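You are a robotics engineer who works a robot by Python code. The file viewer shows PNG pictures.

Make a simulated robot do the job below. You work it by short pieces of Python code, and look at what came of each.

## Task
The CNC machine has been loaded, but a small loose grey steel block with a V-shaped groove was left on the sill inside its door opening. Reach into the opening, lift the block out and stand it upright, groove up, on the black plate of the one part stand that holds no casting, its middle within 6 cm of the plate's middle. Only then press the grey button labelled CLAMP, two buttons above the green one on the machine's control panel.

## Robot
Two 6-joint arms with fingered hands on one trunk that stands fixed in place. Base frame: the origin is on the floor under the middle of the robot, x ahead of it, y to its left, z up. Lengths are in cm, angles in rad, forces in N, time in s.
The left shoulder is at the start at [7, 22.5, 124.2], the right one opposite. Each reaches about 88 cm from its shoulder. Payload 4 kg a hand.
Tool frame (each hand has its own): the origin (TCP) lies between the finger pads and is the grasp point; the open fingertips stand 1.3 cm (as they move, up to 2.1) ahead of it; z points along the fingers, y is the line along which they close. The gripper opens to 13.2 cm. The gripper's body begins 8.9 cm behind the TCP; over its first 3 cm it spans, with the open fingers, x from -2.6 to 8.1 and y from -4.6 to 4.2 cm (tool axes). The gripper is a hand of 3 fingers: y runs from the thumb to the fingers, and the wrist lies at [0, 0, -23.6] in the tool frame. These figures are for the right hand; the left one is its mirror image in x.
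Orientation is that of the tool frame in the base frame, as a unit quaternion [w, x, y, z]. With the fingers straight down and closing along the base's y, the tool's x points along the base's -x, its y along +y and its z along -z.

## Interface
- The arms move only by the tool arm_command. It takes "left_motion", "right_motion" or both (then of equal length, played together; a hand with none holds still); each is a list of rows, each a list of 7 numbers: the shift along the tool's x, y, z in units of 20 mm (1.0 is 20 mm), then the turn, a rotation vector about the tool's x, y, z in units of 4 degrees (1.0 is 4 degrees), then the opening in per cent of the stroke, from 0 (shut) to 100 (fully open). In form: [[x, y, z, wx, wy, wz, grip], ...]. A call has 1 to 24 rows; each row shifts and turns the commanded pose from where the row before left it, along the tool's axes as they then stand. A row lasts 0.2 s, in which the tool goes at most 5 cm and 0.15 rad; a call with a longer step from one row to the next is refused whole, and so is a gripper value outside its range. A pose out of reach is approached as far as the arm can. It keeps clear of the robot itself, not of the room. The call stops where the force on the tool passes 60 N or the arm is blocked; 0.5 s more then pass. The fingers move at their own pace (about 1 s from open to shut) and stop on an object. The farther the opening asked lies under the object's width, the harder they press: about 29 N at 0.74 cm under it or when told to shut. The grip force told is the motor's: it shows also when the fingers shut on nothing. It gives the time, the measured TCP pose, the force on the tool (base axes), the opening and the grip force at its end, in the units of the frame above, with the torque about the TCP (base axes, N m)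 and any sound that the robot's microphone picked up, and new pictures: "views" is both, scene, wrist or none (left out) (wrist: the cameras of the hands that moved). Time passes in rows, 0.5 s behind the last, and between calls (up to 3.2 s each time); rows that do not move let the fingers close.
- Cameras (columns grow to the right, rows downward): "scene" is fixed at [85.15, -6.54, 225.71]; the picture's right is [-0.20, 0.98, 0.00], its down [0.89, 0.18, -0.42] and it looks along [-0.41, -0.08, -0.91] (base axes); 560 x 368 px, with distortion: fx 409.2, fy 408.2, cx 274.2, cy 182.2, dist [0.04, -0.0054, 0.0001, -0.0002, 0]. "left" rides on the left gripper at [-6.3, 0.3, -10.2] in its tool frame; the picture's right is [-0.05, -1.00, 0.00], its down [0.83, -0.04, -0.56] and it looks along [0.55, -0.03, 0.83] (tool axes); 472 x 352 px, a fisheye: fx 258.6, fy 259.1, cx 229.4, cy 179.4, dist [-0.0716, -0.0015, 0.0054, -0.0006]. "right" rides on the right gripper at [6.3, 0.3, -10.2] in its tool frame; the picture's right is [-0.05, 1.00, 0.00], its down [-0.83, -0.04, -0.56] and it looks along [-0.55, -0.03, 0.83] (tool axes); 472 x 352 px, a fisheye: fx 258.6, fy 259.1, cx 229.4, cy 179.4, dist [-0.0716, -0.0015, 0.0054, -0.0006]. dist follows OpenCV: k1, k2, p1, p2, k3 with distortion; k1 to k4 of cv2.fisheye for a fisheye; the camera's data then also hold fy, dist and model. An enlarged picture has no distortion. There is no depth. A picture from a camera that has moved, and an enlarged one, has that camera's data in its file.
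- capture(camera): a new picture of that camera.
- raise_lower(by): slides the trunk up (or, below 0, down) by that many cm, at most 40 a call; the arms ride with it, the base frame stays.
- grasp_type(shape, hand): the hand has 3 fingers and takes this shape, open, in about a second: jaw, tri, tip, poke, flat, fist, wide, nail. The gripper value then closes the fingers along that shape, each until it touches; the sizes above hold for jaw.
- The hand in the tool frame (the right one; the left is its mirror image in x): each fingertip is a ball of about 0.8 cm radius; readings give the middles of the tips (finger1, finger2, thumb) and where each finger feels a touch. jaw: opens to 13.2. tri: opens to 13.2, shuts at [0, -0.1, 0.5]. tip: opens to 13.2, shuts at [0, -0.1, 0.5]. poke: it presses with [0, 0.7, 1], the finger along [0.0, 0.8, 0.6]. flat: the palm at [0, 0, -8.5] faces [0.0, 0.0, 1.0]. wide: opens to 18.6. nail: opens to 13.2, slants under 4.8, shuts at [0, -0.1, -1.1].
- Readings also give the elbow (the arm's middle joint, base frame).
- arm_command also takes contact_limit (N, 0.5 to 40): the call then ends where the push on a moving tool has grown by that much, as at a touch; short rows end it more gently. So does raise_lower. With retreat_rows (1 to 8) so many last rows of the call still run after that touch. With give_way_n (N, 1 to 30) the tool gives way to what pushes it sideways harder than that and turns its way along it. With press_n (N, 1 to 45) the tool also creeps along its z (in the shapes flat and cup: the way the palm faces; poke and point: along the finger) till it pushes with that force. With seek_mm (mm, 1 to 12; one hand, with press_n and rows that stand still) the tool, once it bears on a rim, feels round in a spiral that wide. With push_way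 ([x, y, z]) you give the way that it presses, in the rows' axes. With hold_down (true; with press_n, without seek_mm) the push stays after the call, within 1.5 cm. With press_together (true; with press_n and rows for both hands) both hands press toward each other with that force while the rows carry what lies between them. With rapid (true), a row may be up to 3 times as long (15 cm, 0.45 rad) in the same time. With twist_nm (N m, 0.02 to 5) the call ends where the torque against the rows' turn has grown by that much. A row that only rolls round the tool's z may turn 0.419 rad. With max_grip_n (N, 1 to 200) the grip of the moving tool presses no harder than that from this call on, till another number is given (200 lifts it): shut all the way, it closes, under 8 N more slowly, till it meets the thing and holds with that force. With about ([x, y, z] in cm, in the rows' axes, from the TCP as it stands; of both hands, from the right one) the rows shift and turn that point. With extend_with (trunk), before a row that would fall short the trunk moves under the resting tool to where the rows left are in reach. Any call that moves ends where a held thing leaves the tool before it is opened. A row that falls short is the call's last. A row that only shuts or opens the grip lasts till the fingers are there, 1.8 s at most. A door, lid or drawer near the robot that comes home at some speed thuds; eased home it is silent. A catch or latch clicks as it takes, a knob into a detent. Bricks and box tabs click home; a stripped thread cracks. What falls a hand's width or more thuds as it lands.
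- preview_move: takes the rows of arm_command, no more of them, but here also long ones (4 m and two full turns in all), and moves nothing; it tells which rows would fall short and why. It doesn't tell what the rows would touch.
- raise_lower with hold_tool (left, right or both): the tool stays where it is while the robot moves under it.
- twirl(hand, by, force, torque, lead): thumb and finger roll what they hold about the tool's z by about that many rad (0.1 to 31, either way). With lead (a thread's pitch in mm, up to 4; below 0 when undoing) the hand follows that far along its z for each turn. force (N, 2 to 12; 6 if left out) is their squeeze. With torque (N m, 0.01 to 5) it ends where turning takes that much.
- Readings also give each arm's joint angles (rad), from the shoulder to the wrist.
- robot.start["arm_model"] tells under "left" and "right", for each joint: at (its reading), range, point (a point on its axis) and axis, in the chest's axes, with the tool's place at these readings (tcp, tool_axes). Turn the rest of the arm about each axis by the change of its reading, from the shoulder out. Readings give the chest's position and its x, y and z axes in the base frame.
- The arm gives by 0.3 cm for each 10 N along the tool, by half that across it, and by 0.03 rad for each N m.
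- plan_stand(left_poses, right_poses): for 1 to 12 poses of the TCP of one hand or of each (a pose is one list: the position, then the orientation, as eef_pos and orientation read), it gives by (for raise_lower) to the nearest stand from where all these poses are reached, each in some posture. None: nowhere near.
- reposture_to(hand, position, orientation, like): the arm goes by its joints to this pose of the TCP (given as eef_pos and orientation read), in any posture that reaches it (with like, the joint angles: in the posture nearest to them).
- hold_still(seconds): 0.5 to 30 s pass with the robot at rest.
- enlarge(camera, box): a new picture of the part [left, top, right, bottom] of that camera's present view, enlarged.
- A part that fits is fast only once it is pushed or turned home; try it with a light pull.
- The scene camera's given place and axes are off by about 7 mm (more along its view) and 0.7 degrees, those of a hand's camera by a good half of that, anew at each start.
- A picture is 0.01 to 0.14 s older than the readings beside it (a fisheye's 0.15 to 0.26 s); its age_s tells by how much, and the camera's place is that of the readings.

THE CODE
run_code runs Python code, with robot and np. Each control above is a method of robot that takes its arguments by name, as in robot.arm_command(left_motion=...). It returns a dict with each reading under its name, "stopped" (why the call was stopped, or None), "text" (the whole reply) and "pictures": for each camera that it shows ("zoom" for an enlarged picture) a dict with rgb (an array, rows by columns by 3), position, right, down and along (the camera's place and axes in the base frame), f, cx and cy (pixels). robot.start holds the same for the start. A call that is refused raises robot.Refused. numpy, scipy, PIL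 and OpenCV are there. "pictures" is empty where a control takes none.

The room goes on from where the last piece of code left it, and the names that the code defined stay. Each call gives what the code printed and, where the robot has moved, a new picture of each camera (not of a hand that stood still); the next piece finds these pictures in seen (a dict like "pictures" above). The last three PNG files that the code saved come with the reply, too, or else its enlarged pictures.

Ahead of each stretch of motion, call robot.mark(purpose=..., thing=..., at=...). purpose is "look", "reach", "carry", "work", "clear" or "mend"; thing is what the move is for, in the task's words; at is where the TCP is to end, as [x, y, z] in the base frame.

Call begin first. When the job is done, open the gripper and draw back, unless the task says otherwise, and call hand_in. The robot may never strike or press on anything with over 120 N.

Request:
begin()

```text
The code runs in /workdir/runs/start0.
time_s: 0.0
left_eef_pos: [54.94, 22.46, 137.86]
left_orientation: [-0.001, -0.001, 1.0, 0.0]
left_contact_force: [0.4, 0.4, 0.3]
left_ft_torque: [0.0, -0.02, -0.03]
left_opening: 13.2
left_gripper_force: 0.0
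left_shape: jaw
left_fingertips: [[-1.16, 7.4, 0.47], [1.2, 7.36, 0.47], [0.05, -7.41, 0.35]]
left_joint angles: [2.78, 0.0, 0.0, 1.011, 0.0, -1.754, 1.571]
left_elbow: [21.42, 22.29, 153.12]
right_eef_pos: [54.73, -22.52, 124.11]
right_orientation: [0.0, 0.0, 1.0, 0.0]
right_contact_force: [0.3, 0.2, -0.6]
right_ft_torque: [-0.01, 0.01, -0.01]
right_opening: 13.17
right_gripper_force: 0.1
right_shape: jaw
right_fingertips: [[1.23, 7.4, 0.46], [-1.2, 7.39, 0.52], [0.0, -7.43, 0.37]]
right_joint angles: [2.808, 0.0, 0.0, 1.489, 0.0, -1.304, -1.571]
right_elbow: [20.48, -22.28, 153.59]
trunk travel left (down, up): [-77.5, 6.5]
chest position: [2.43, -0.04, 124.19]
chest axes: [[0.9998, 0.0, -0.0191], [0.0, 1.0, 0.0], [0.0191, 0.0, 0.9998]]
at 0 s; pictures: scene, right, left
```

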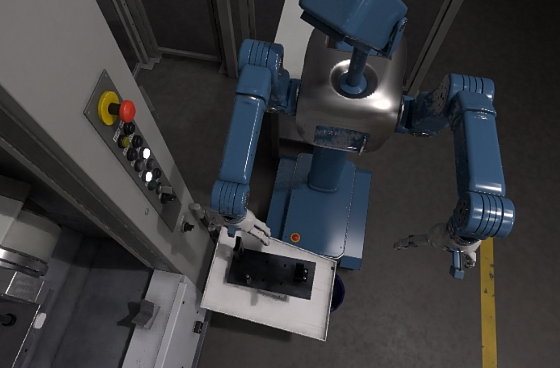

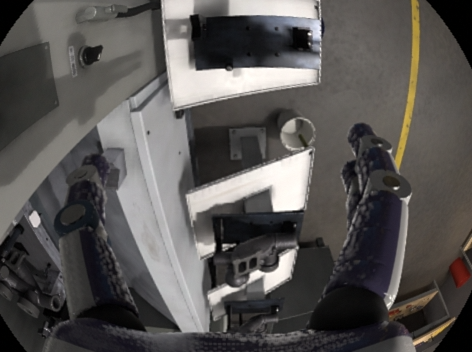

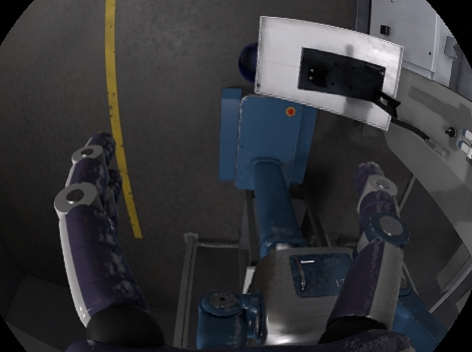

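```python
import json
for k,v in robot.start.items():
    if k=='pictures':
        for c,p in v.items():
            print(c,{kk:(vv if kk!='rgb' else vv.shape) for kk,vv in p.items()})
    elif k!='text': print(k,v)
from PIL import Image
def save(p,name,s=1):
    im=Image.fromarray(np.asarray(p['rgb']).astype(np.uint8))
    if s!=1: im=im.resize((int(im.width*s),int(im.height*s)),Image.LANCZOS)
    im.save(name)
for c in ['scene','right','left']:
    save(robot.start['pictures'][c],c+'0.png',3)
```

```text
stopped None
time_s 0.0
left_eef_pos [54.94, 22.46, 137.86]
left_orientation [-0.001, -0.001, 1.0, 0.0]
left_contact_force [0.4, 0.4, 0.3]
left_ft_torque [0.0, -0.02, -0.03]
left_opening 13.2
left_gripper_force 0.0
left_shape jaw
left_fingertips [[-1.16, 7.4, 0.47], [1.2, 7.36, 0.47], [0.05, -7.41, 0.35]]
left_joint angles [2.78, 0.0, 0.0, 1.011, 0.0, -1.754, 1.571]
left_elbow [21.42, 22.29, 153.12]
right_eef_pos [54.73, -22.52, 124.11]
right_orientation [0.0, 0.0, 1.0, 0.0]
right_contact_force [0.3, 0.2, -0.6]
right_ft_torque [-0.01, 0.01, -0.01]
right_opening 13.17
right_gripper_force 0.1
right_shape jaw
right_fingertips [[1.23, 7.4, 0.46], [-1.2, 7.39, 0.52], [0.0, -7.43, 0.37]]
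right_joint angles [2.808, 0.0, 0.0, 1.489, 0.0, -1.304, -1.571]
right_elbow [20.48, -22.28, 153.59]
trunk travel left (down, up) [-77.5, 6.5]
chest position [2.43, -0.04, 124.19]
chest axes [[0.9998, 0.0, -0.0191], [0.0, 1.0, 0.0], [0.0191, 0.0, 0.9998]]
scene {'position': array([ 85.15,  -6.54, 225.71]), 'right': array([-0.1982,  0.9802,  0.    ]), 'down': array([ 0.889 ,  0.1798, -0.421 ]), 'along': array([-0.4127, -0.0835, -0.907 ]), 'f': 409.2, 'cx': 274.2, 'cy': 182.2, 'fy': 408.2, 'dist': array([ 0.04  , -0.0054,  0.0001, -0.0002,  0.    ]), 'model': 'radial', 'age_s': 0.036, 'rgb': (368, 560, 3)}
right {'position': array([ 48.51, -22.14, 134.33]), 'right': array([ 0.0526,  0.9987, -0.0019]), 'down': array([ 0.8313, -0.0427,  0.5541]), 'along': array([ 0.5534, -0.0308, -0.8324]), 'f': 258.6, 'cx': 229.4, 'cy': 179.4, 'fy': 259.1, 'dist': array([-0.0716, -0.0015,  0.0054, -0.0006]), 'model': 'fisheye', 'age_s': 0.217, 'rgb': (352, 472, 3)}
left {'position': array([ 61.25,  22.79, 148.11]), 'right': array([ 5.060e-02, -9.988e-01, -6.000e-04]), 'down': array([-0.8291, -0.0424,  0.5575]), 'along': array([-0.5567, -0.0278, -0.8302]), 'f': 258.6, 'cx': 229.4, 'cy': 179.4, 'fy': 259.1, 'dist': array([-0.0716, -0.0015,  0.0054, -0.0006]), 'model': 'fisheye', 'age_s': 0.169, 'rgb': (352, 472, 3)}
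arm_model {'left': {'at': [2.78048, 0.0, 0.0, 1.00967, 0.0, -1.75353, 1.5708], 'range': [[-1.15192, 2.96706], [-0.40143, 2.56563], [0.0, 0.0], [0.03491, 2.51327], [-2.86234, 2.86234], [-2.00713, 2.00713], [-3.00197, 3.00197]], 'point': [[4.62, 15.5, 0.13], [4.62, 22.5, 0.13], [7.87, 22.5, 9.25], [18.27, 22.5, 29.52], [27.53, 22.5, 34.65], [48.6, 22.5, 39.34], [48.8, 22.5, 33.85]], 'axis': [[0.0, -1.0, 0.0], [-0.9421, 0.0, 0.3354], [0.0, 0.0, 0.0], [0.0, 1.0, -0.0001], [-0.9761, 0.0, -0.2173], [0.0, -1.0, 0.0], [-0.0364, 0.0, 0.9993]], 'slides': [False, False, False, False, False, False, False], 'tcp': [49.46, 22.5, 15.72], 'tool_axes': [[-0.9993, 0.0, -0.0364], [0.0, 1.0, 0.0], [0.0364, 0.0, -0.9993]]}, 'right': {'at': [2.80911, 0.0, 0.0, 1.48789, 0.0, -1.30341, -1.5708], 'range': [[-1.15192, 2.96706], [-0.40143, 2.56563], [0.0, 0.0], [0.03491, 2.51327], [-2.86234, 2.86234], [-2.00713, 2.00713], [-3.00197, 3.00197]], 'point': [[4.62, -15.5, 0.13], [4.62, -22.5, 0.13], [7.6, -22.5, 9.34], [17.42, -22.5, 29.89], [28.0, -22.5, 30.49], [49.01, -22.5, 25.56], [49.21, -22.5, 20.06]], 'axis': [[0.0, -1.0, 0.0], [0.9513, 0.0, -0.3083], [0.0, 0.0, 0.0], [0.0, 1.0, 0.0], [0.9735, 0.0, -0.2285], [0.0, -1.0, 0.0001], [0.0369, -0.0001, -0.9993]], 'slides': [False, False, False, False, False, False, False], 'tcp': [49.88, -22.5, 1.94], 'tool_axes': [[-0.9993, 0.0, -0.0369], [0.0, 1.0, -0.0001], [0.0369, -0.0001, -0.9993]]}}
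at 0 s; pictures: scene0.png, right0.png, left0.png
```

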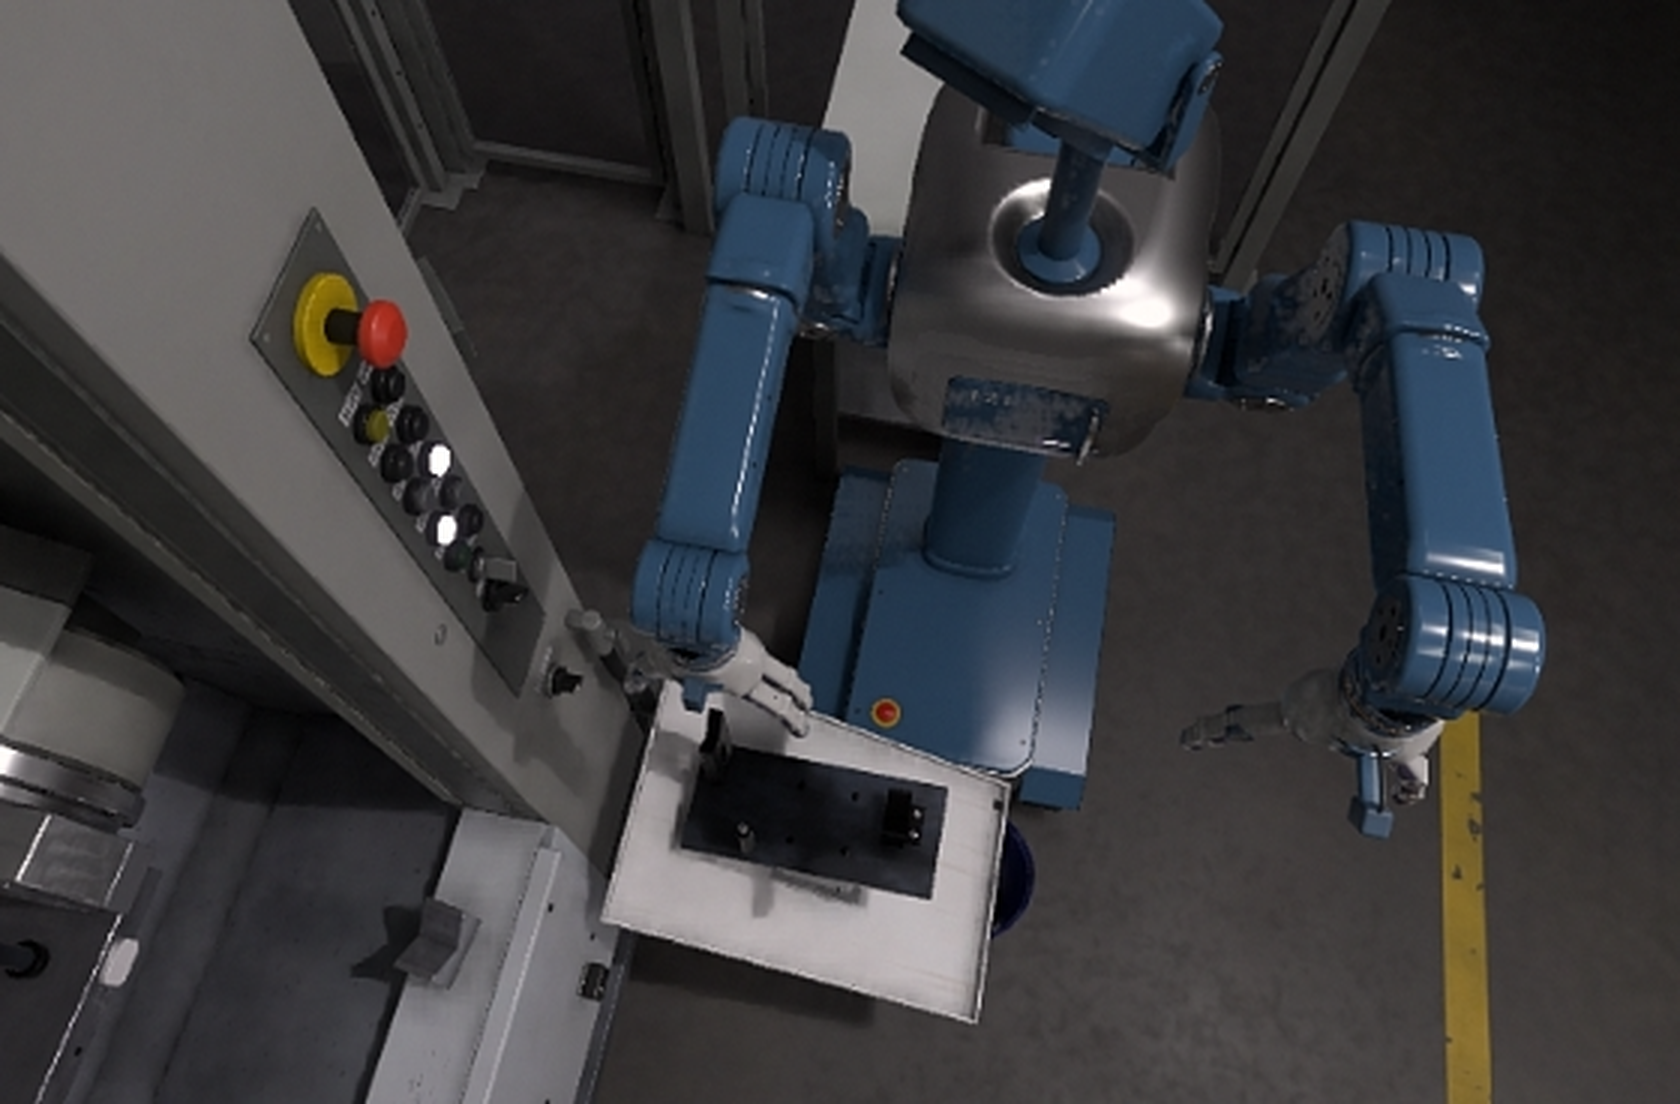

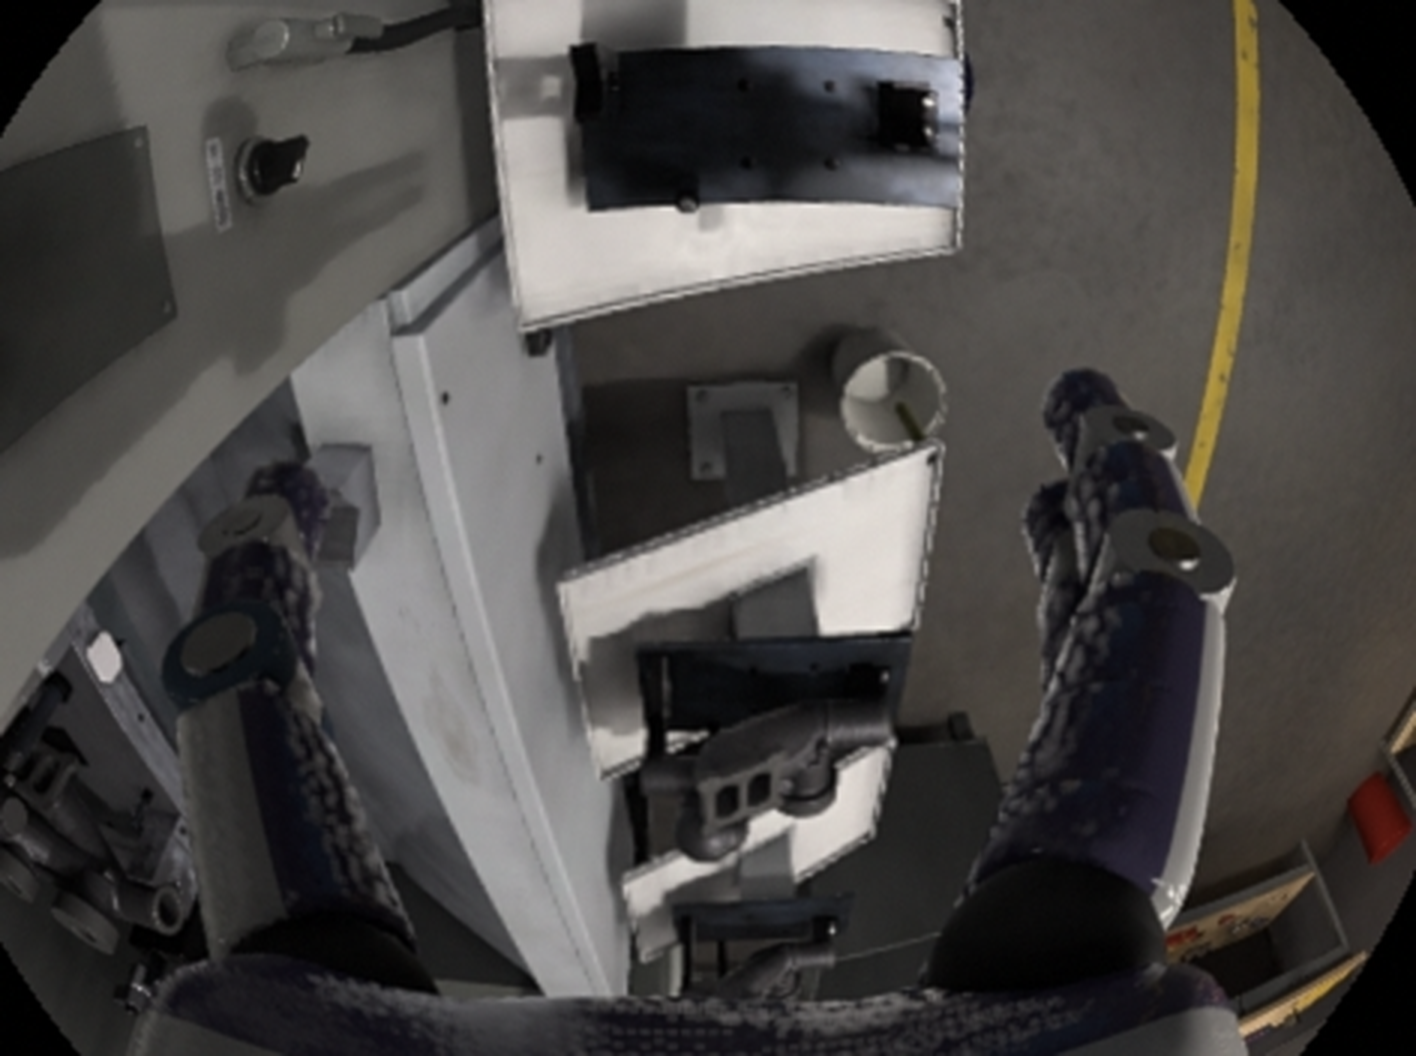

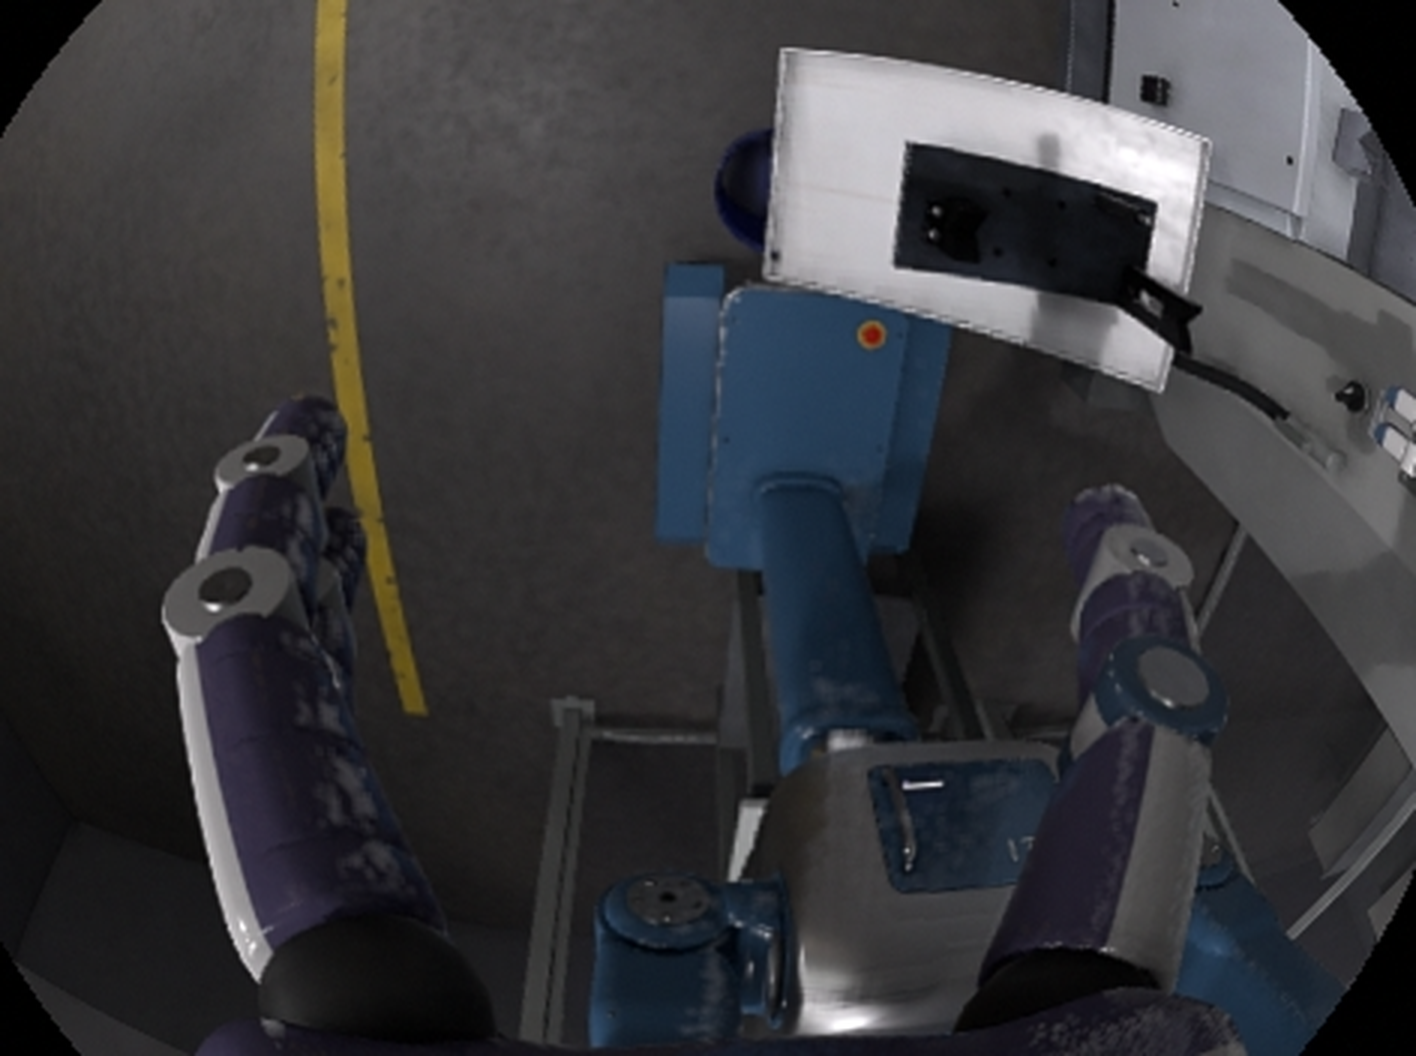

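```python
Z={}
def zoom(name,cam,box,s=1):
    r=robot.enlarge(camera=cam,box=box)
    p=r['pictures']['zoom']; Z[name]=p
    print(name,{k:(v if k!='rgb' else v.shape) for k,v in p.items()})
    save(p,name+'.png',s)
    return p
zoom('s_block','scene',[105,280,195,350])
zoom('s_panel','scene',[90,80,200,240])
zoom('s_stand','scene',[190,220,350,350])
```

```text
s_block {'position': array([ 85.15,  -6.54, 225.71]), 'right': array([-0.1982,  0.9802,  0.    ]), 'down': array([ 0.889 ,  0.1798, -0.421 ]), 'along': array([-0.4127, -0.0835, -0.907 ]), 'f': 2167.3, 'cx': 932.0, 'cy': -514.5, 'age_s': 0.036, 'rgb': (369, 560, 3)}
s_panel {'position': array([ 85.15,  -6.54, 225.71]), 'right': array([-0.1982,  0.9802,  0.    ]), 'down': array([ 0.889 ,  0.1798, -0.421 ]), 'along': array([-0.4127, -0.0835, -0.907 ]), 'f': 945.1, 'cx': 576.3, 'cy': 235.5, 'age_s': 0.036, 'rgb': (369, 560, 3)}
s_stand {'position': array([ 85.15,  -6.54, 225.71]), 'right': array([-0.1982,  0.9802,  0.    ]), 'down': array([ 0.889 ,  0.1798, -0.421 ]), 'along': array([-0.4127, -0.0835, -0.907 ]), 'f': 1168.7, 'cx': 291.8, 'cy': -108.1, 'age_s': 0.036, 'rgb': (369, 560, 3)}
at 0 s; pictures: s_block.png, s_panel.png, s_stand.png
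```

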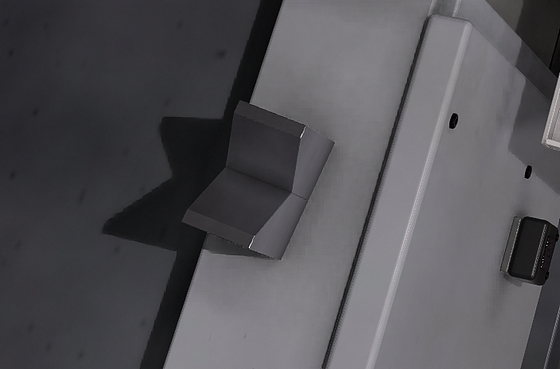

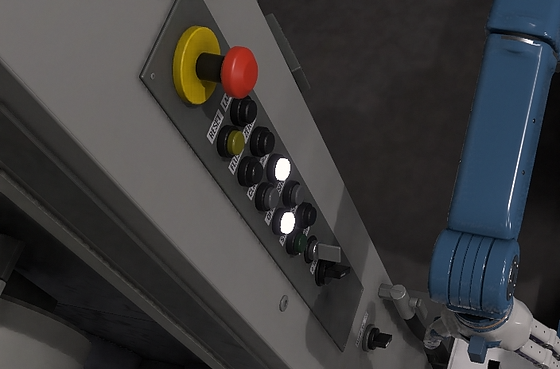

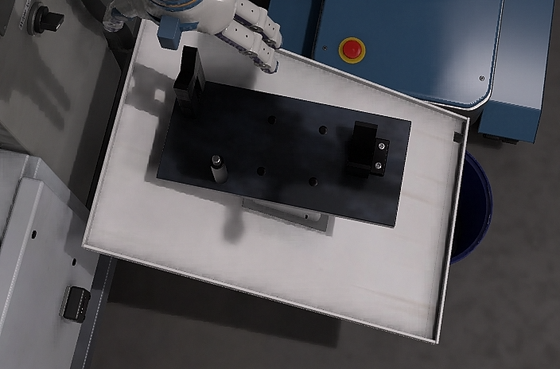

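```python
zoom('s_hand','scene',[190,170,290,260],2)
zoom('s_btn','scene',[105,115,180,205],2)
zoom('s_btn2','scene',[120,145,165,195],2)
```

```text
s_hand {'position': array([ 85.15,  -6.54, 225.71]), 'right': array([-0.1982,  0.9802,  0.    ]), 'down': array([ 0.889 ,  0.1798, -0.421 ]), 'along': array([-0.4127, -0.0835, -0.907 ]), 'f': 1675.8, 'cx': 419.7, 'cy': 50.0, 'age_s': 0.036, 'rgb': (369, 560, 3)}
s_btn {'position': array([ 85.15,  -6.54, 225.71]), 'right': array([-0.1982,  0.9802,  0.    ]), 'down': array([ 0.889 ,  0.1798, -0.421 ]), 'along': array([-0.4127, -0.0835, -0.907 ]), 'f': 1680.3, 'cx': 817.7, 'cy': 275.4, 'age_s': 0.036, 'rgb': (369, 560, 3)}
s_btn2 {'position': array([ 85.15,  -6.54, 225.71]), 'right': array([-0.1982,  0.9802,  0.    ]), 'down': array([ 0.889 ,  0.1798, -0.421 ]), 'along': array([-0.4127, -0.0835, -0.907 ]), 'f': 3022.4, 'cx': 1248.1, 'cy': 274.5, 'age_s': 0.036, 'rgb': (369, 560, 3)}
at 0 s; pictures: s_hand.png, s_btn.png, s_btn2.png
```

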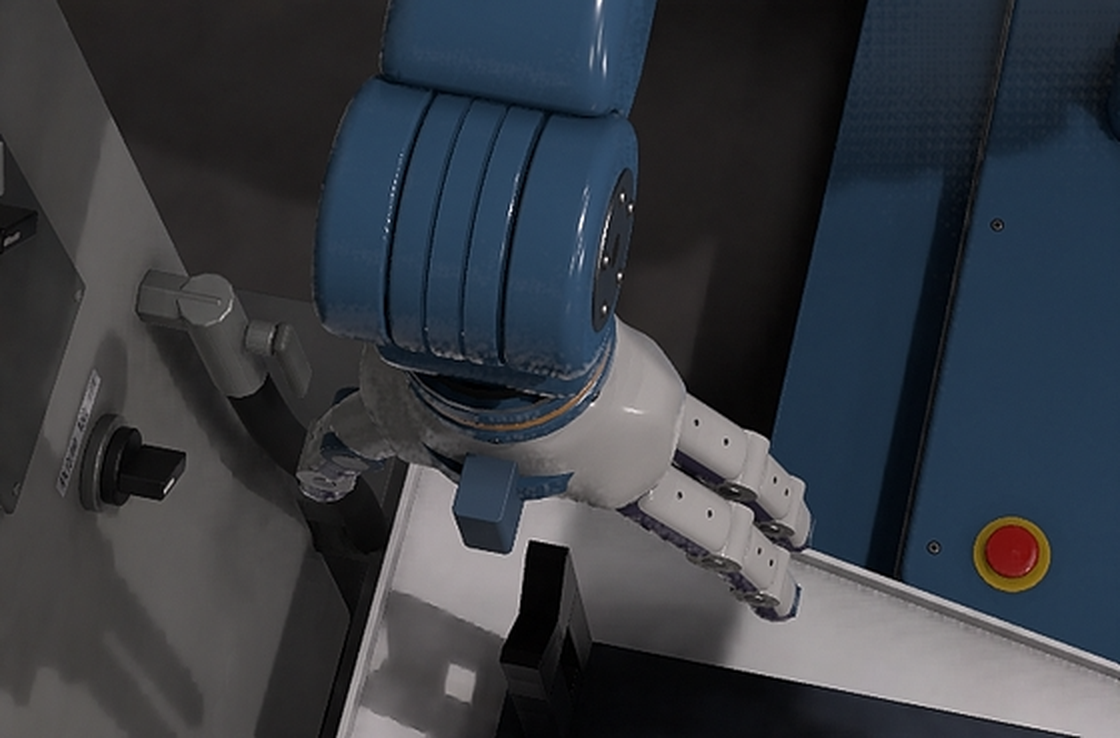

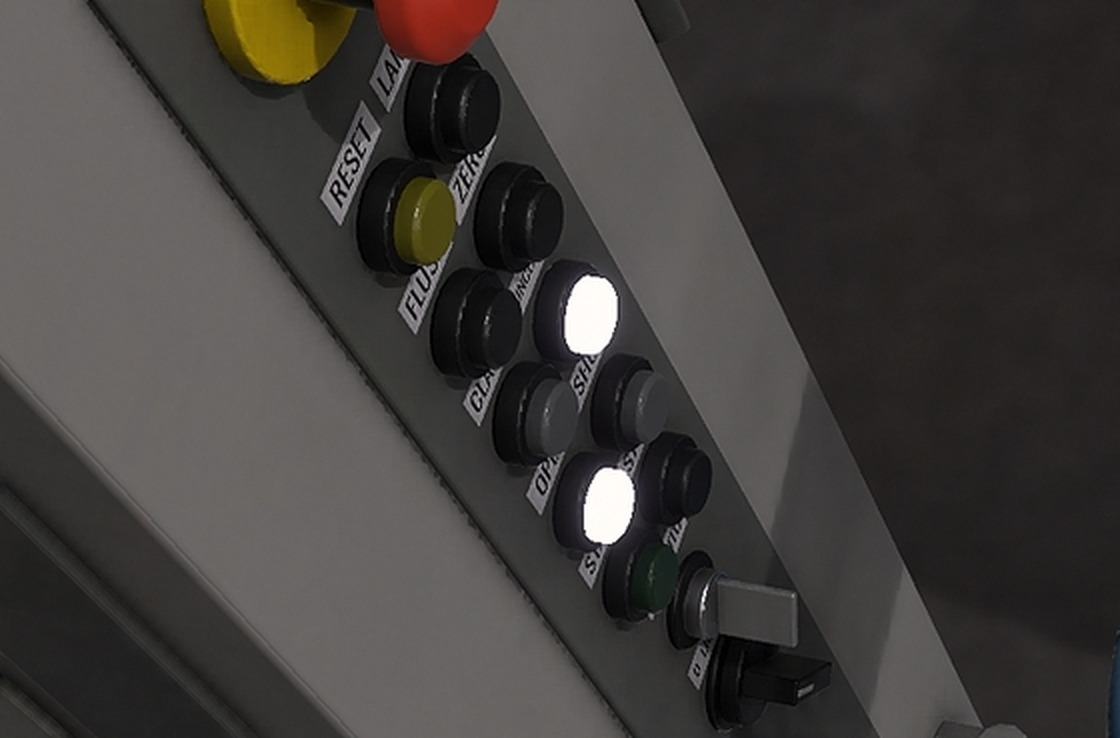

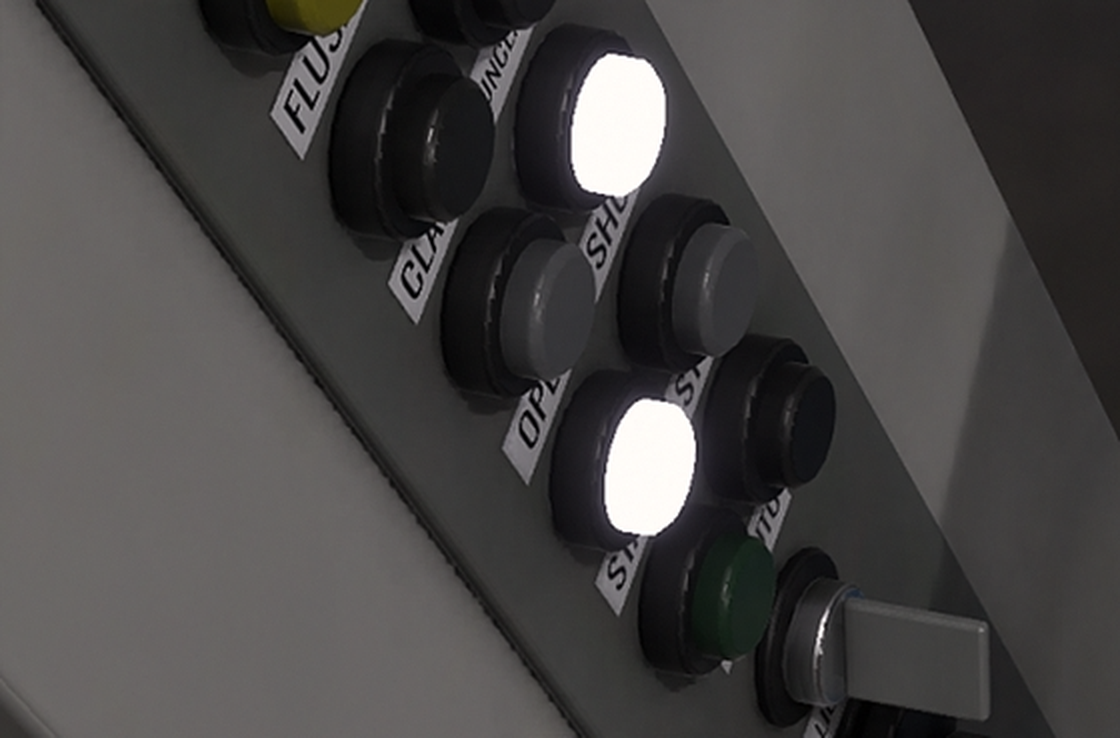

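```python
zoom('r_block','right',[70,120,160,210],2)
zoom('l_block','left',[410,10,472,85],2)
zoom('r_stand','right',[150,0,335,120],2)
```

```text
r_block {'position': array([ 48.51, -22.14, 134.33]), 'right': array([ 0.0526,  0.9987, -0.0019]), 'down': array([ 0.8313, -0.0427,  0.5541]), 'along': array([ 0.5534, -0.0308, -0.8324]), 'f': 980.4, 'cx': 743.0, 'cy': 304.4, 'age_s': 0.217, 'rgb': (472, 472, 3)}
l_block {'position': array([ 61.25,  22.79, 148.11]), 'right': array([ 5.060e-02, -9.988e-01, -6.000e-04]), 'down': array([-0.8291, -0.0424,  0.5575]), 'along': array([-0.5567, -0.0278, -0.8302]), 'f': 287.6, 'cx': -145.0, 'cy': 616.6, 'age_s': 0.169, 'rgb': (472, 472, 3)}
r_stand {'position': array([ 48.51, -22.14, 134.33]), 'right': array([ 0.0526,  0.9987, -0.0019]), 'down': array([ 0.8313, -0.0427,  0.5541]), 'along': array([ 0.5534, -0.0308, -0.8324]), 'f': 479.0, 'cx': 196.7, 'cy': 525.0, 'age_s': 0.217, 'rgb': (472, 472, 3)}
at 0 s; pictures: r_block.png, l_block.png, r_stand.png
```

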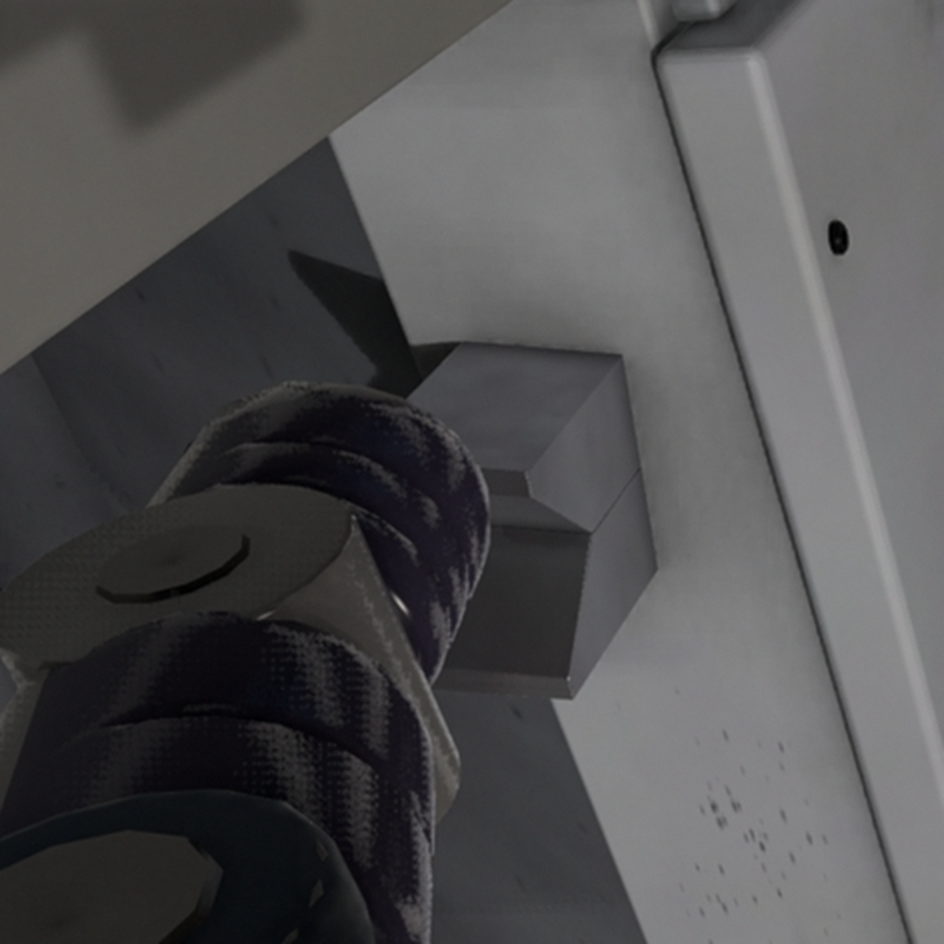

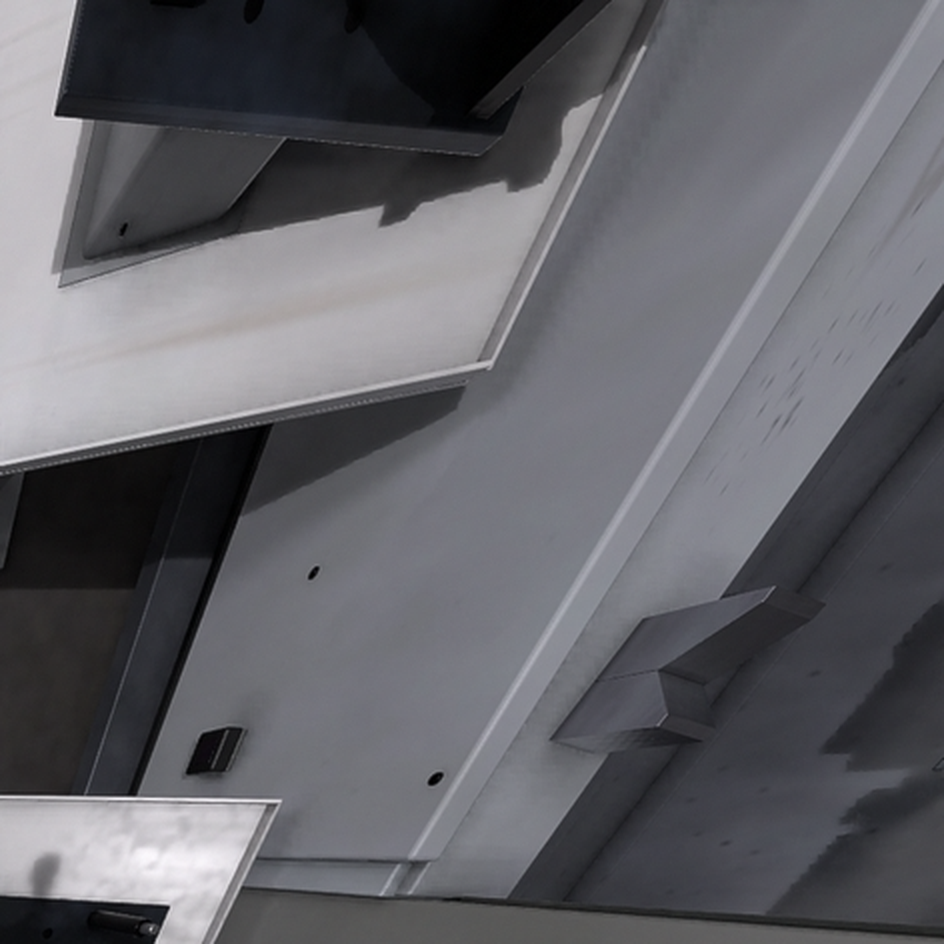

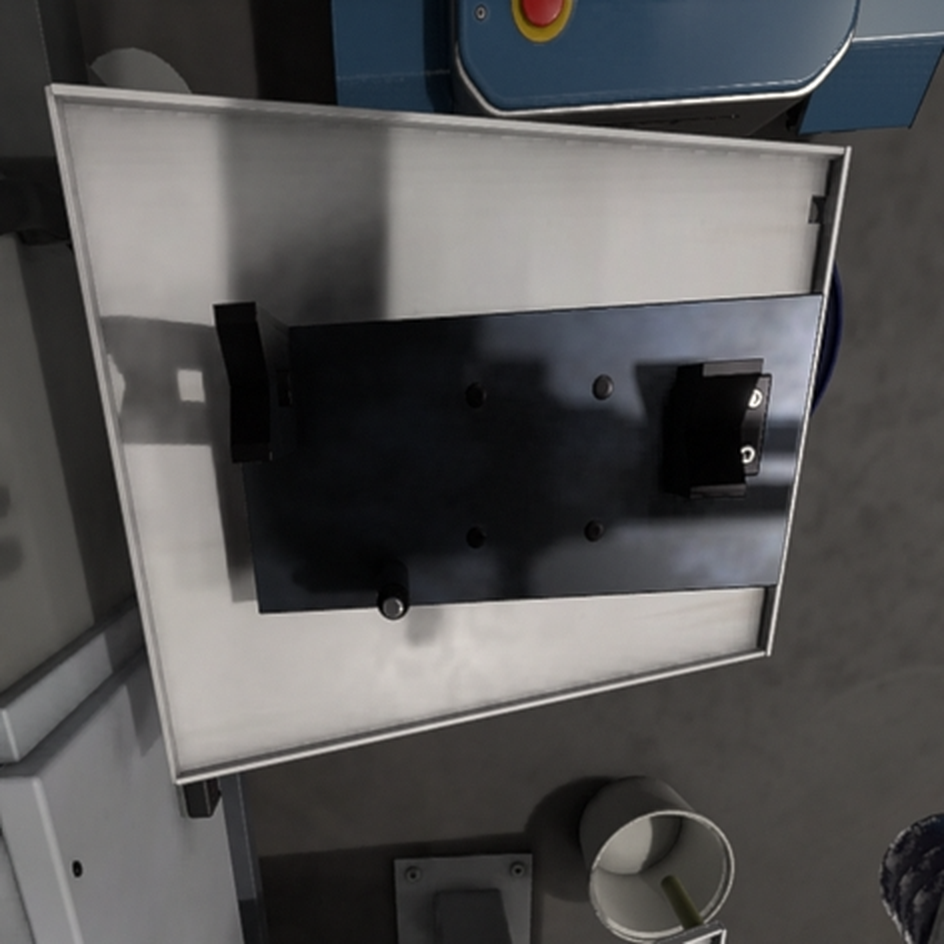

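```python
zoom('s_block2','scene',[122,292,172,336],2)
zoom('l_block2','left',[440,32,470,62],2)
zoom('l_stand','left',[285,35,410,125],2)
```

```text
s_block2 {'position': array([ 85.15,  -6.54, 225.71]), 'right': array([-0.1982,  0.9802,  0.    ]), 'down': array([ 0.889 ,  0.1798, -0.421 ]), 'along': array([-0.4127, -0.0835, -0.907 ]), 'f': 3443.8, 'cx': 1341.8, 'cy': -918.5, 'age_s': 0.036, 'rgb': (369, 560, 3)}
l_block2 {'position': array([ 61.25,  22.79, 148.11]), 'right': array([ 5.060e-02, -9.988e-01, -6.000e-04]), 'down': array([-0.8291, -0.0424,  0.5575]), 'along': array([-0.5567, -0.0278, -0.8302]), 'f': 340.3, 'cx': -258.0, 'cy': 729.6, 'age_s': 0.169, 'rgb': (472, 472, 3)}
l_stand {'position': array([ 61.25,  22.79, 148.11]), 'right': array([ 5.060e-02, -9.988e-01, -6.000e-04]), 'down': array([-0.8291, -0.0424,  0.5575]), 'along': array([-0.5567, -0.0278, -0.8302]), 'f': 538.1, 'cx': -120.2, 'cy': 530.8, 'age_s': 0.169, 'rgb': (472, 472, 3)}
at 0 s; pictures: s_block2.png, l_block2.png, l_stand.png
```

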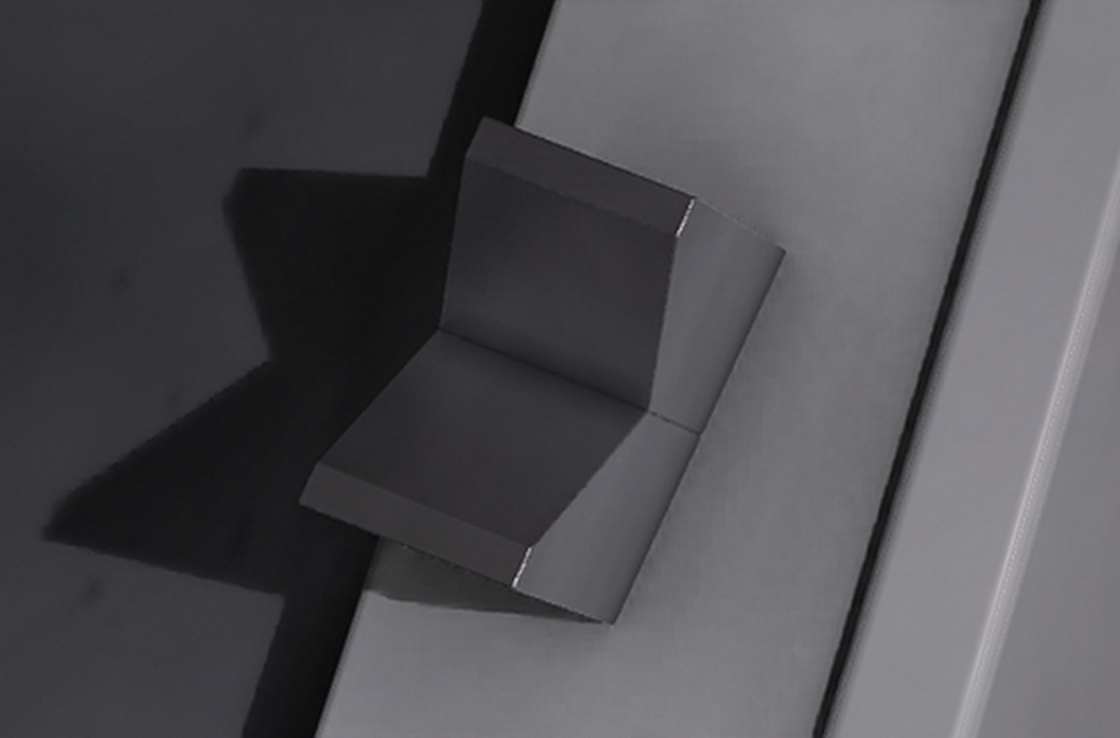

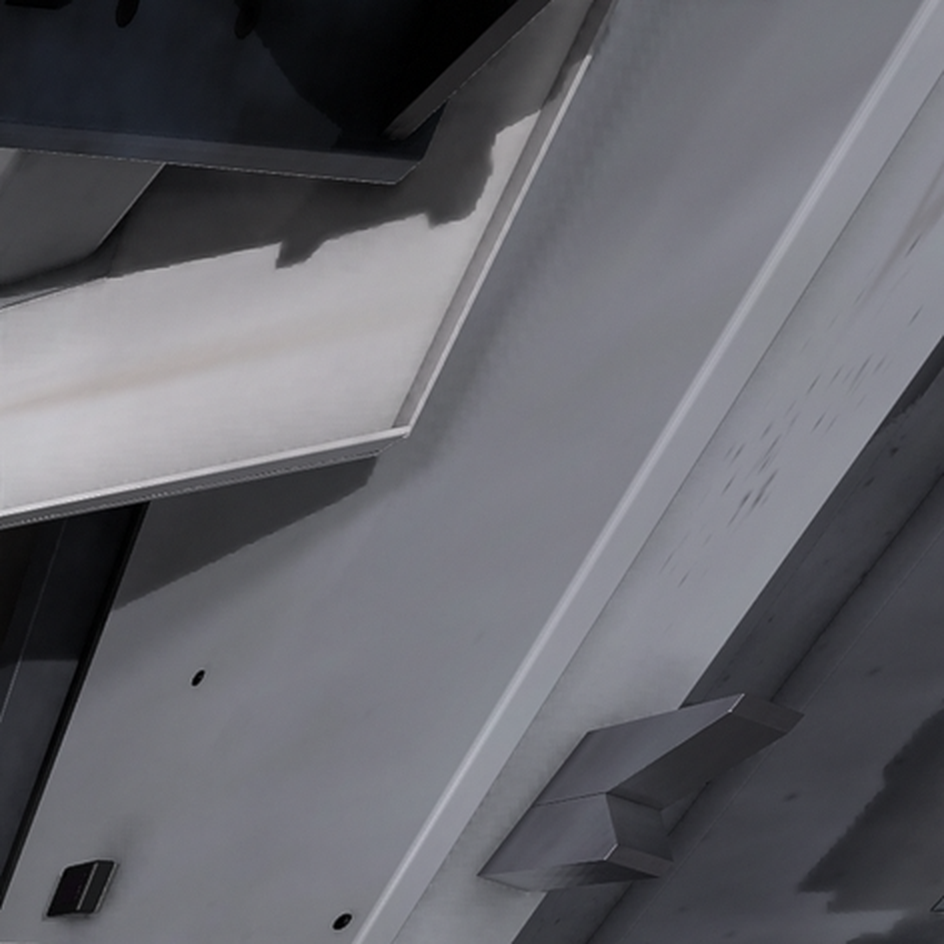

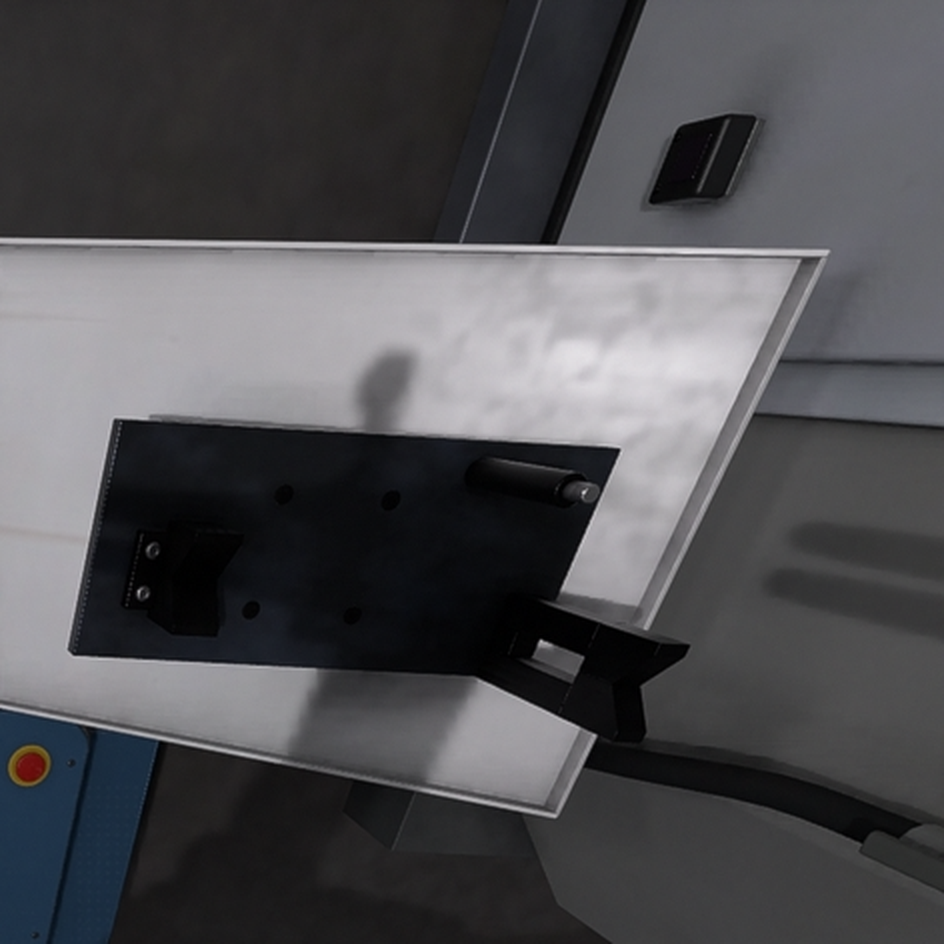

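```python
import cv2
def ray(p,u,v,s=1):
    u=(u+0.5)/s-0.5; v=(v+0.5)/s-0.5
    x=(u-p['cx'])/p['f']; y=(v-p['cy'])/p.get('fy',p['f'])
    m=p.get('model')
    if m=='fisheye':
        x,y=cv2.fisheye.undistortPoints(np.array([[[x,y]]],float),np.eye(3),np.array(p['dist'],float))[0,0]
    elif m=='radial':
        x,y=cv2.undistortPoints(np.array([[[x,y]]],float),np.eye(3),np.array(p['dist'],float))[0,0]
    d=np.array(p['along'])+x*np.array(p['right'])+y*np.array(p['down'])
    return np.array(p['position'],float),d/np.linalg.norm(d)
def tri(*rs):
    A=np.zeros((3,3));b=np.zeros(3)
    for o,d in rs:
        M=np.eye(3)-np.outer(d,d);A+=M;b+=M@o
    X=np.linalg.solve(A,b)
    return X,[round(float(np.linalg.norm(np.cross(X-o,d))),2) for o,d in rs]
def hit(r,ax,val):
    o,d=r;return o+d*(val-o[ax])/d[ax]
def R(n,u,v,s=2): return ray(Z[n],u,v,s)
np.set_printoptions(precision=2,suppress=True)
pts={
'top near outer':[R('s_block2',694,198),R('r_block',526,471),R('l_block2',607,859)],
'top near inner':[R('s_block2',678,237),R('r_block',531,497),R('l_block2',617,845)],
'groove':[R('s_block2',649,412),R('r_block',589,532),R('l_block2',607,793)],
'top far inner':[R('s_block2',529,546),R('r_block',569,678),R('l_block2',729,711)],
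'top far outer':[R('s_block2',514,586),R('r_block',572,698),R('l_block2',741,695)],
'bot near':[R('s_block2',785,251),R('r_block',622,354),R('l_block2',479,875)],
'bot far':[R('s_block2',613,624),R('r_block',657,570),R('l_block2',589,732)],
'top far outer in':[R('s_block2',300,501),R('l_block2',803,714)],
'top near outer in':[R('s_block2',485,117),R('l_block2',664,876)],
'hole1':[R('s_block',453,121,1),R('r_block',838,237),R('l_block2',342,920)],
}
for k,v in pts.items():
    print(k,*tri(*v), '| s+r' ,tri(*v[:2])[0], 'r+l',tri(*v[-2:])[0])
zoom('s_plate','scene',[220,230,322,305],2)
im=np.asarray(Z['s_plate']['rgb']).astype(float)
Image.fromarray((255*(im/255)**0.5).astype(np.uint8)).resize((1120,738),Image.LANCZOS).save('s_plate.png')
for n in ['l_stand','r_stand']:
    im=np.asarray(Z[n]['rgb']).astype(float)
    Image.fromarray((255*(im/255)**0.5).astype(np.uint8)).resize((944,944),Image.LANCZOS).save(n+'.png')
```

```text
top near outer [ 72.54 -48.09  90.44] [0.58, 0.39, 0.32] | s+r [ 72.73 -48.32  89.55] r+l [ 72.35 -48.34  90.46]
top near inner [ 73.28 -48.18  90.4 ] [0.59, 0.37, 0.3] | s+r [ 73.48 -48.39  89.61] r+l [ 73.08 -48.45  90.41]
groove [ 76.22 -48.68  87.41] [0.67, 0.44, 0.35] | s+r [ 76.45 -48.91  86.48] r+l [ 76.03 -49.04  87.37]
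top far inner [ 79.21 -49.19  90.18] [0.55, 0.36, 0.32] | s+r [ 79.42 -49.37  89.43] r+l [ 79.05 -49.45  90.19]
top far outer [ 79.91 -49.3   90.12] [0.6, 0.38, 0.32] | s+r [ 80.14 -49.47  89.4 ] r+l [ 79.75 -49.61  90.1 ]
bot near [ 72.55 -48.07  83.71] [0.61, 0.42, 0.32] | s+r [ 72.74 -48.33  82.65] r+l [ 72.36 -48.36  83.68]
bot far [ 79.93 -49.26  83.51] [0.65, 0.41, 0.36] | s+r [ 80.19 -49.48  82.56] r+l [ 79.72 -49.54  83.54]
top far outer in [ 79.4  -53.14  90.83] [0.33, 0.33] | s+r [ 79.4  -53.14  90.83] r+l [ 79.4  -53.14  90.83]
top near outer in [ 72.08 -51.93  91.18] [0.33, 0.33] | s+r [ 72.08 -51.93  91.18] r+l [ 72.08 -51.93  91.18]
hole1 [ 69.74 -41.4   82.52] [0.59, 0.41, 0.25] | s+r [ 69.89 -41.59  81.52] r+l [ 69.63 -41.8   82.35]
s_plate {'position': array([ 85.15,  -6.54, 225.71]), 'right': array([-0.2 ,  0.98,  0.  ]), 'down': array([ 0.89,  0.18, -0.42]), 'along': array([-0.41, -0.08, -0.91]), 'f': 2020.4, 'cx': 295.8, 'cy': -236.5, 'age_s': 0.036, 'rgb': (369, 560, 3)}
at 0 s; pictures: s_plate.png, l_stand.png, r_stand.png
```

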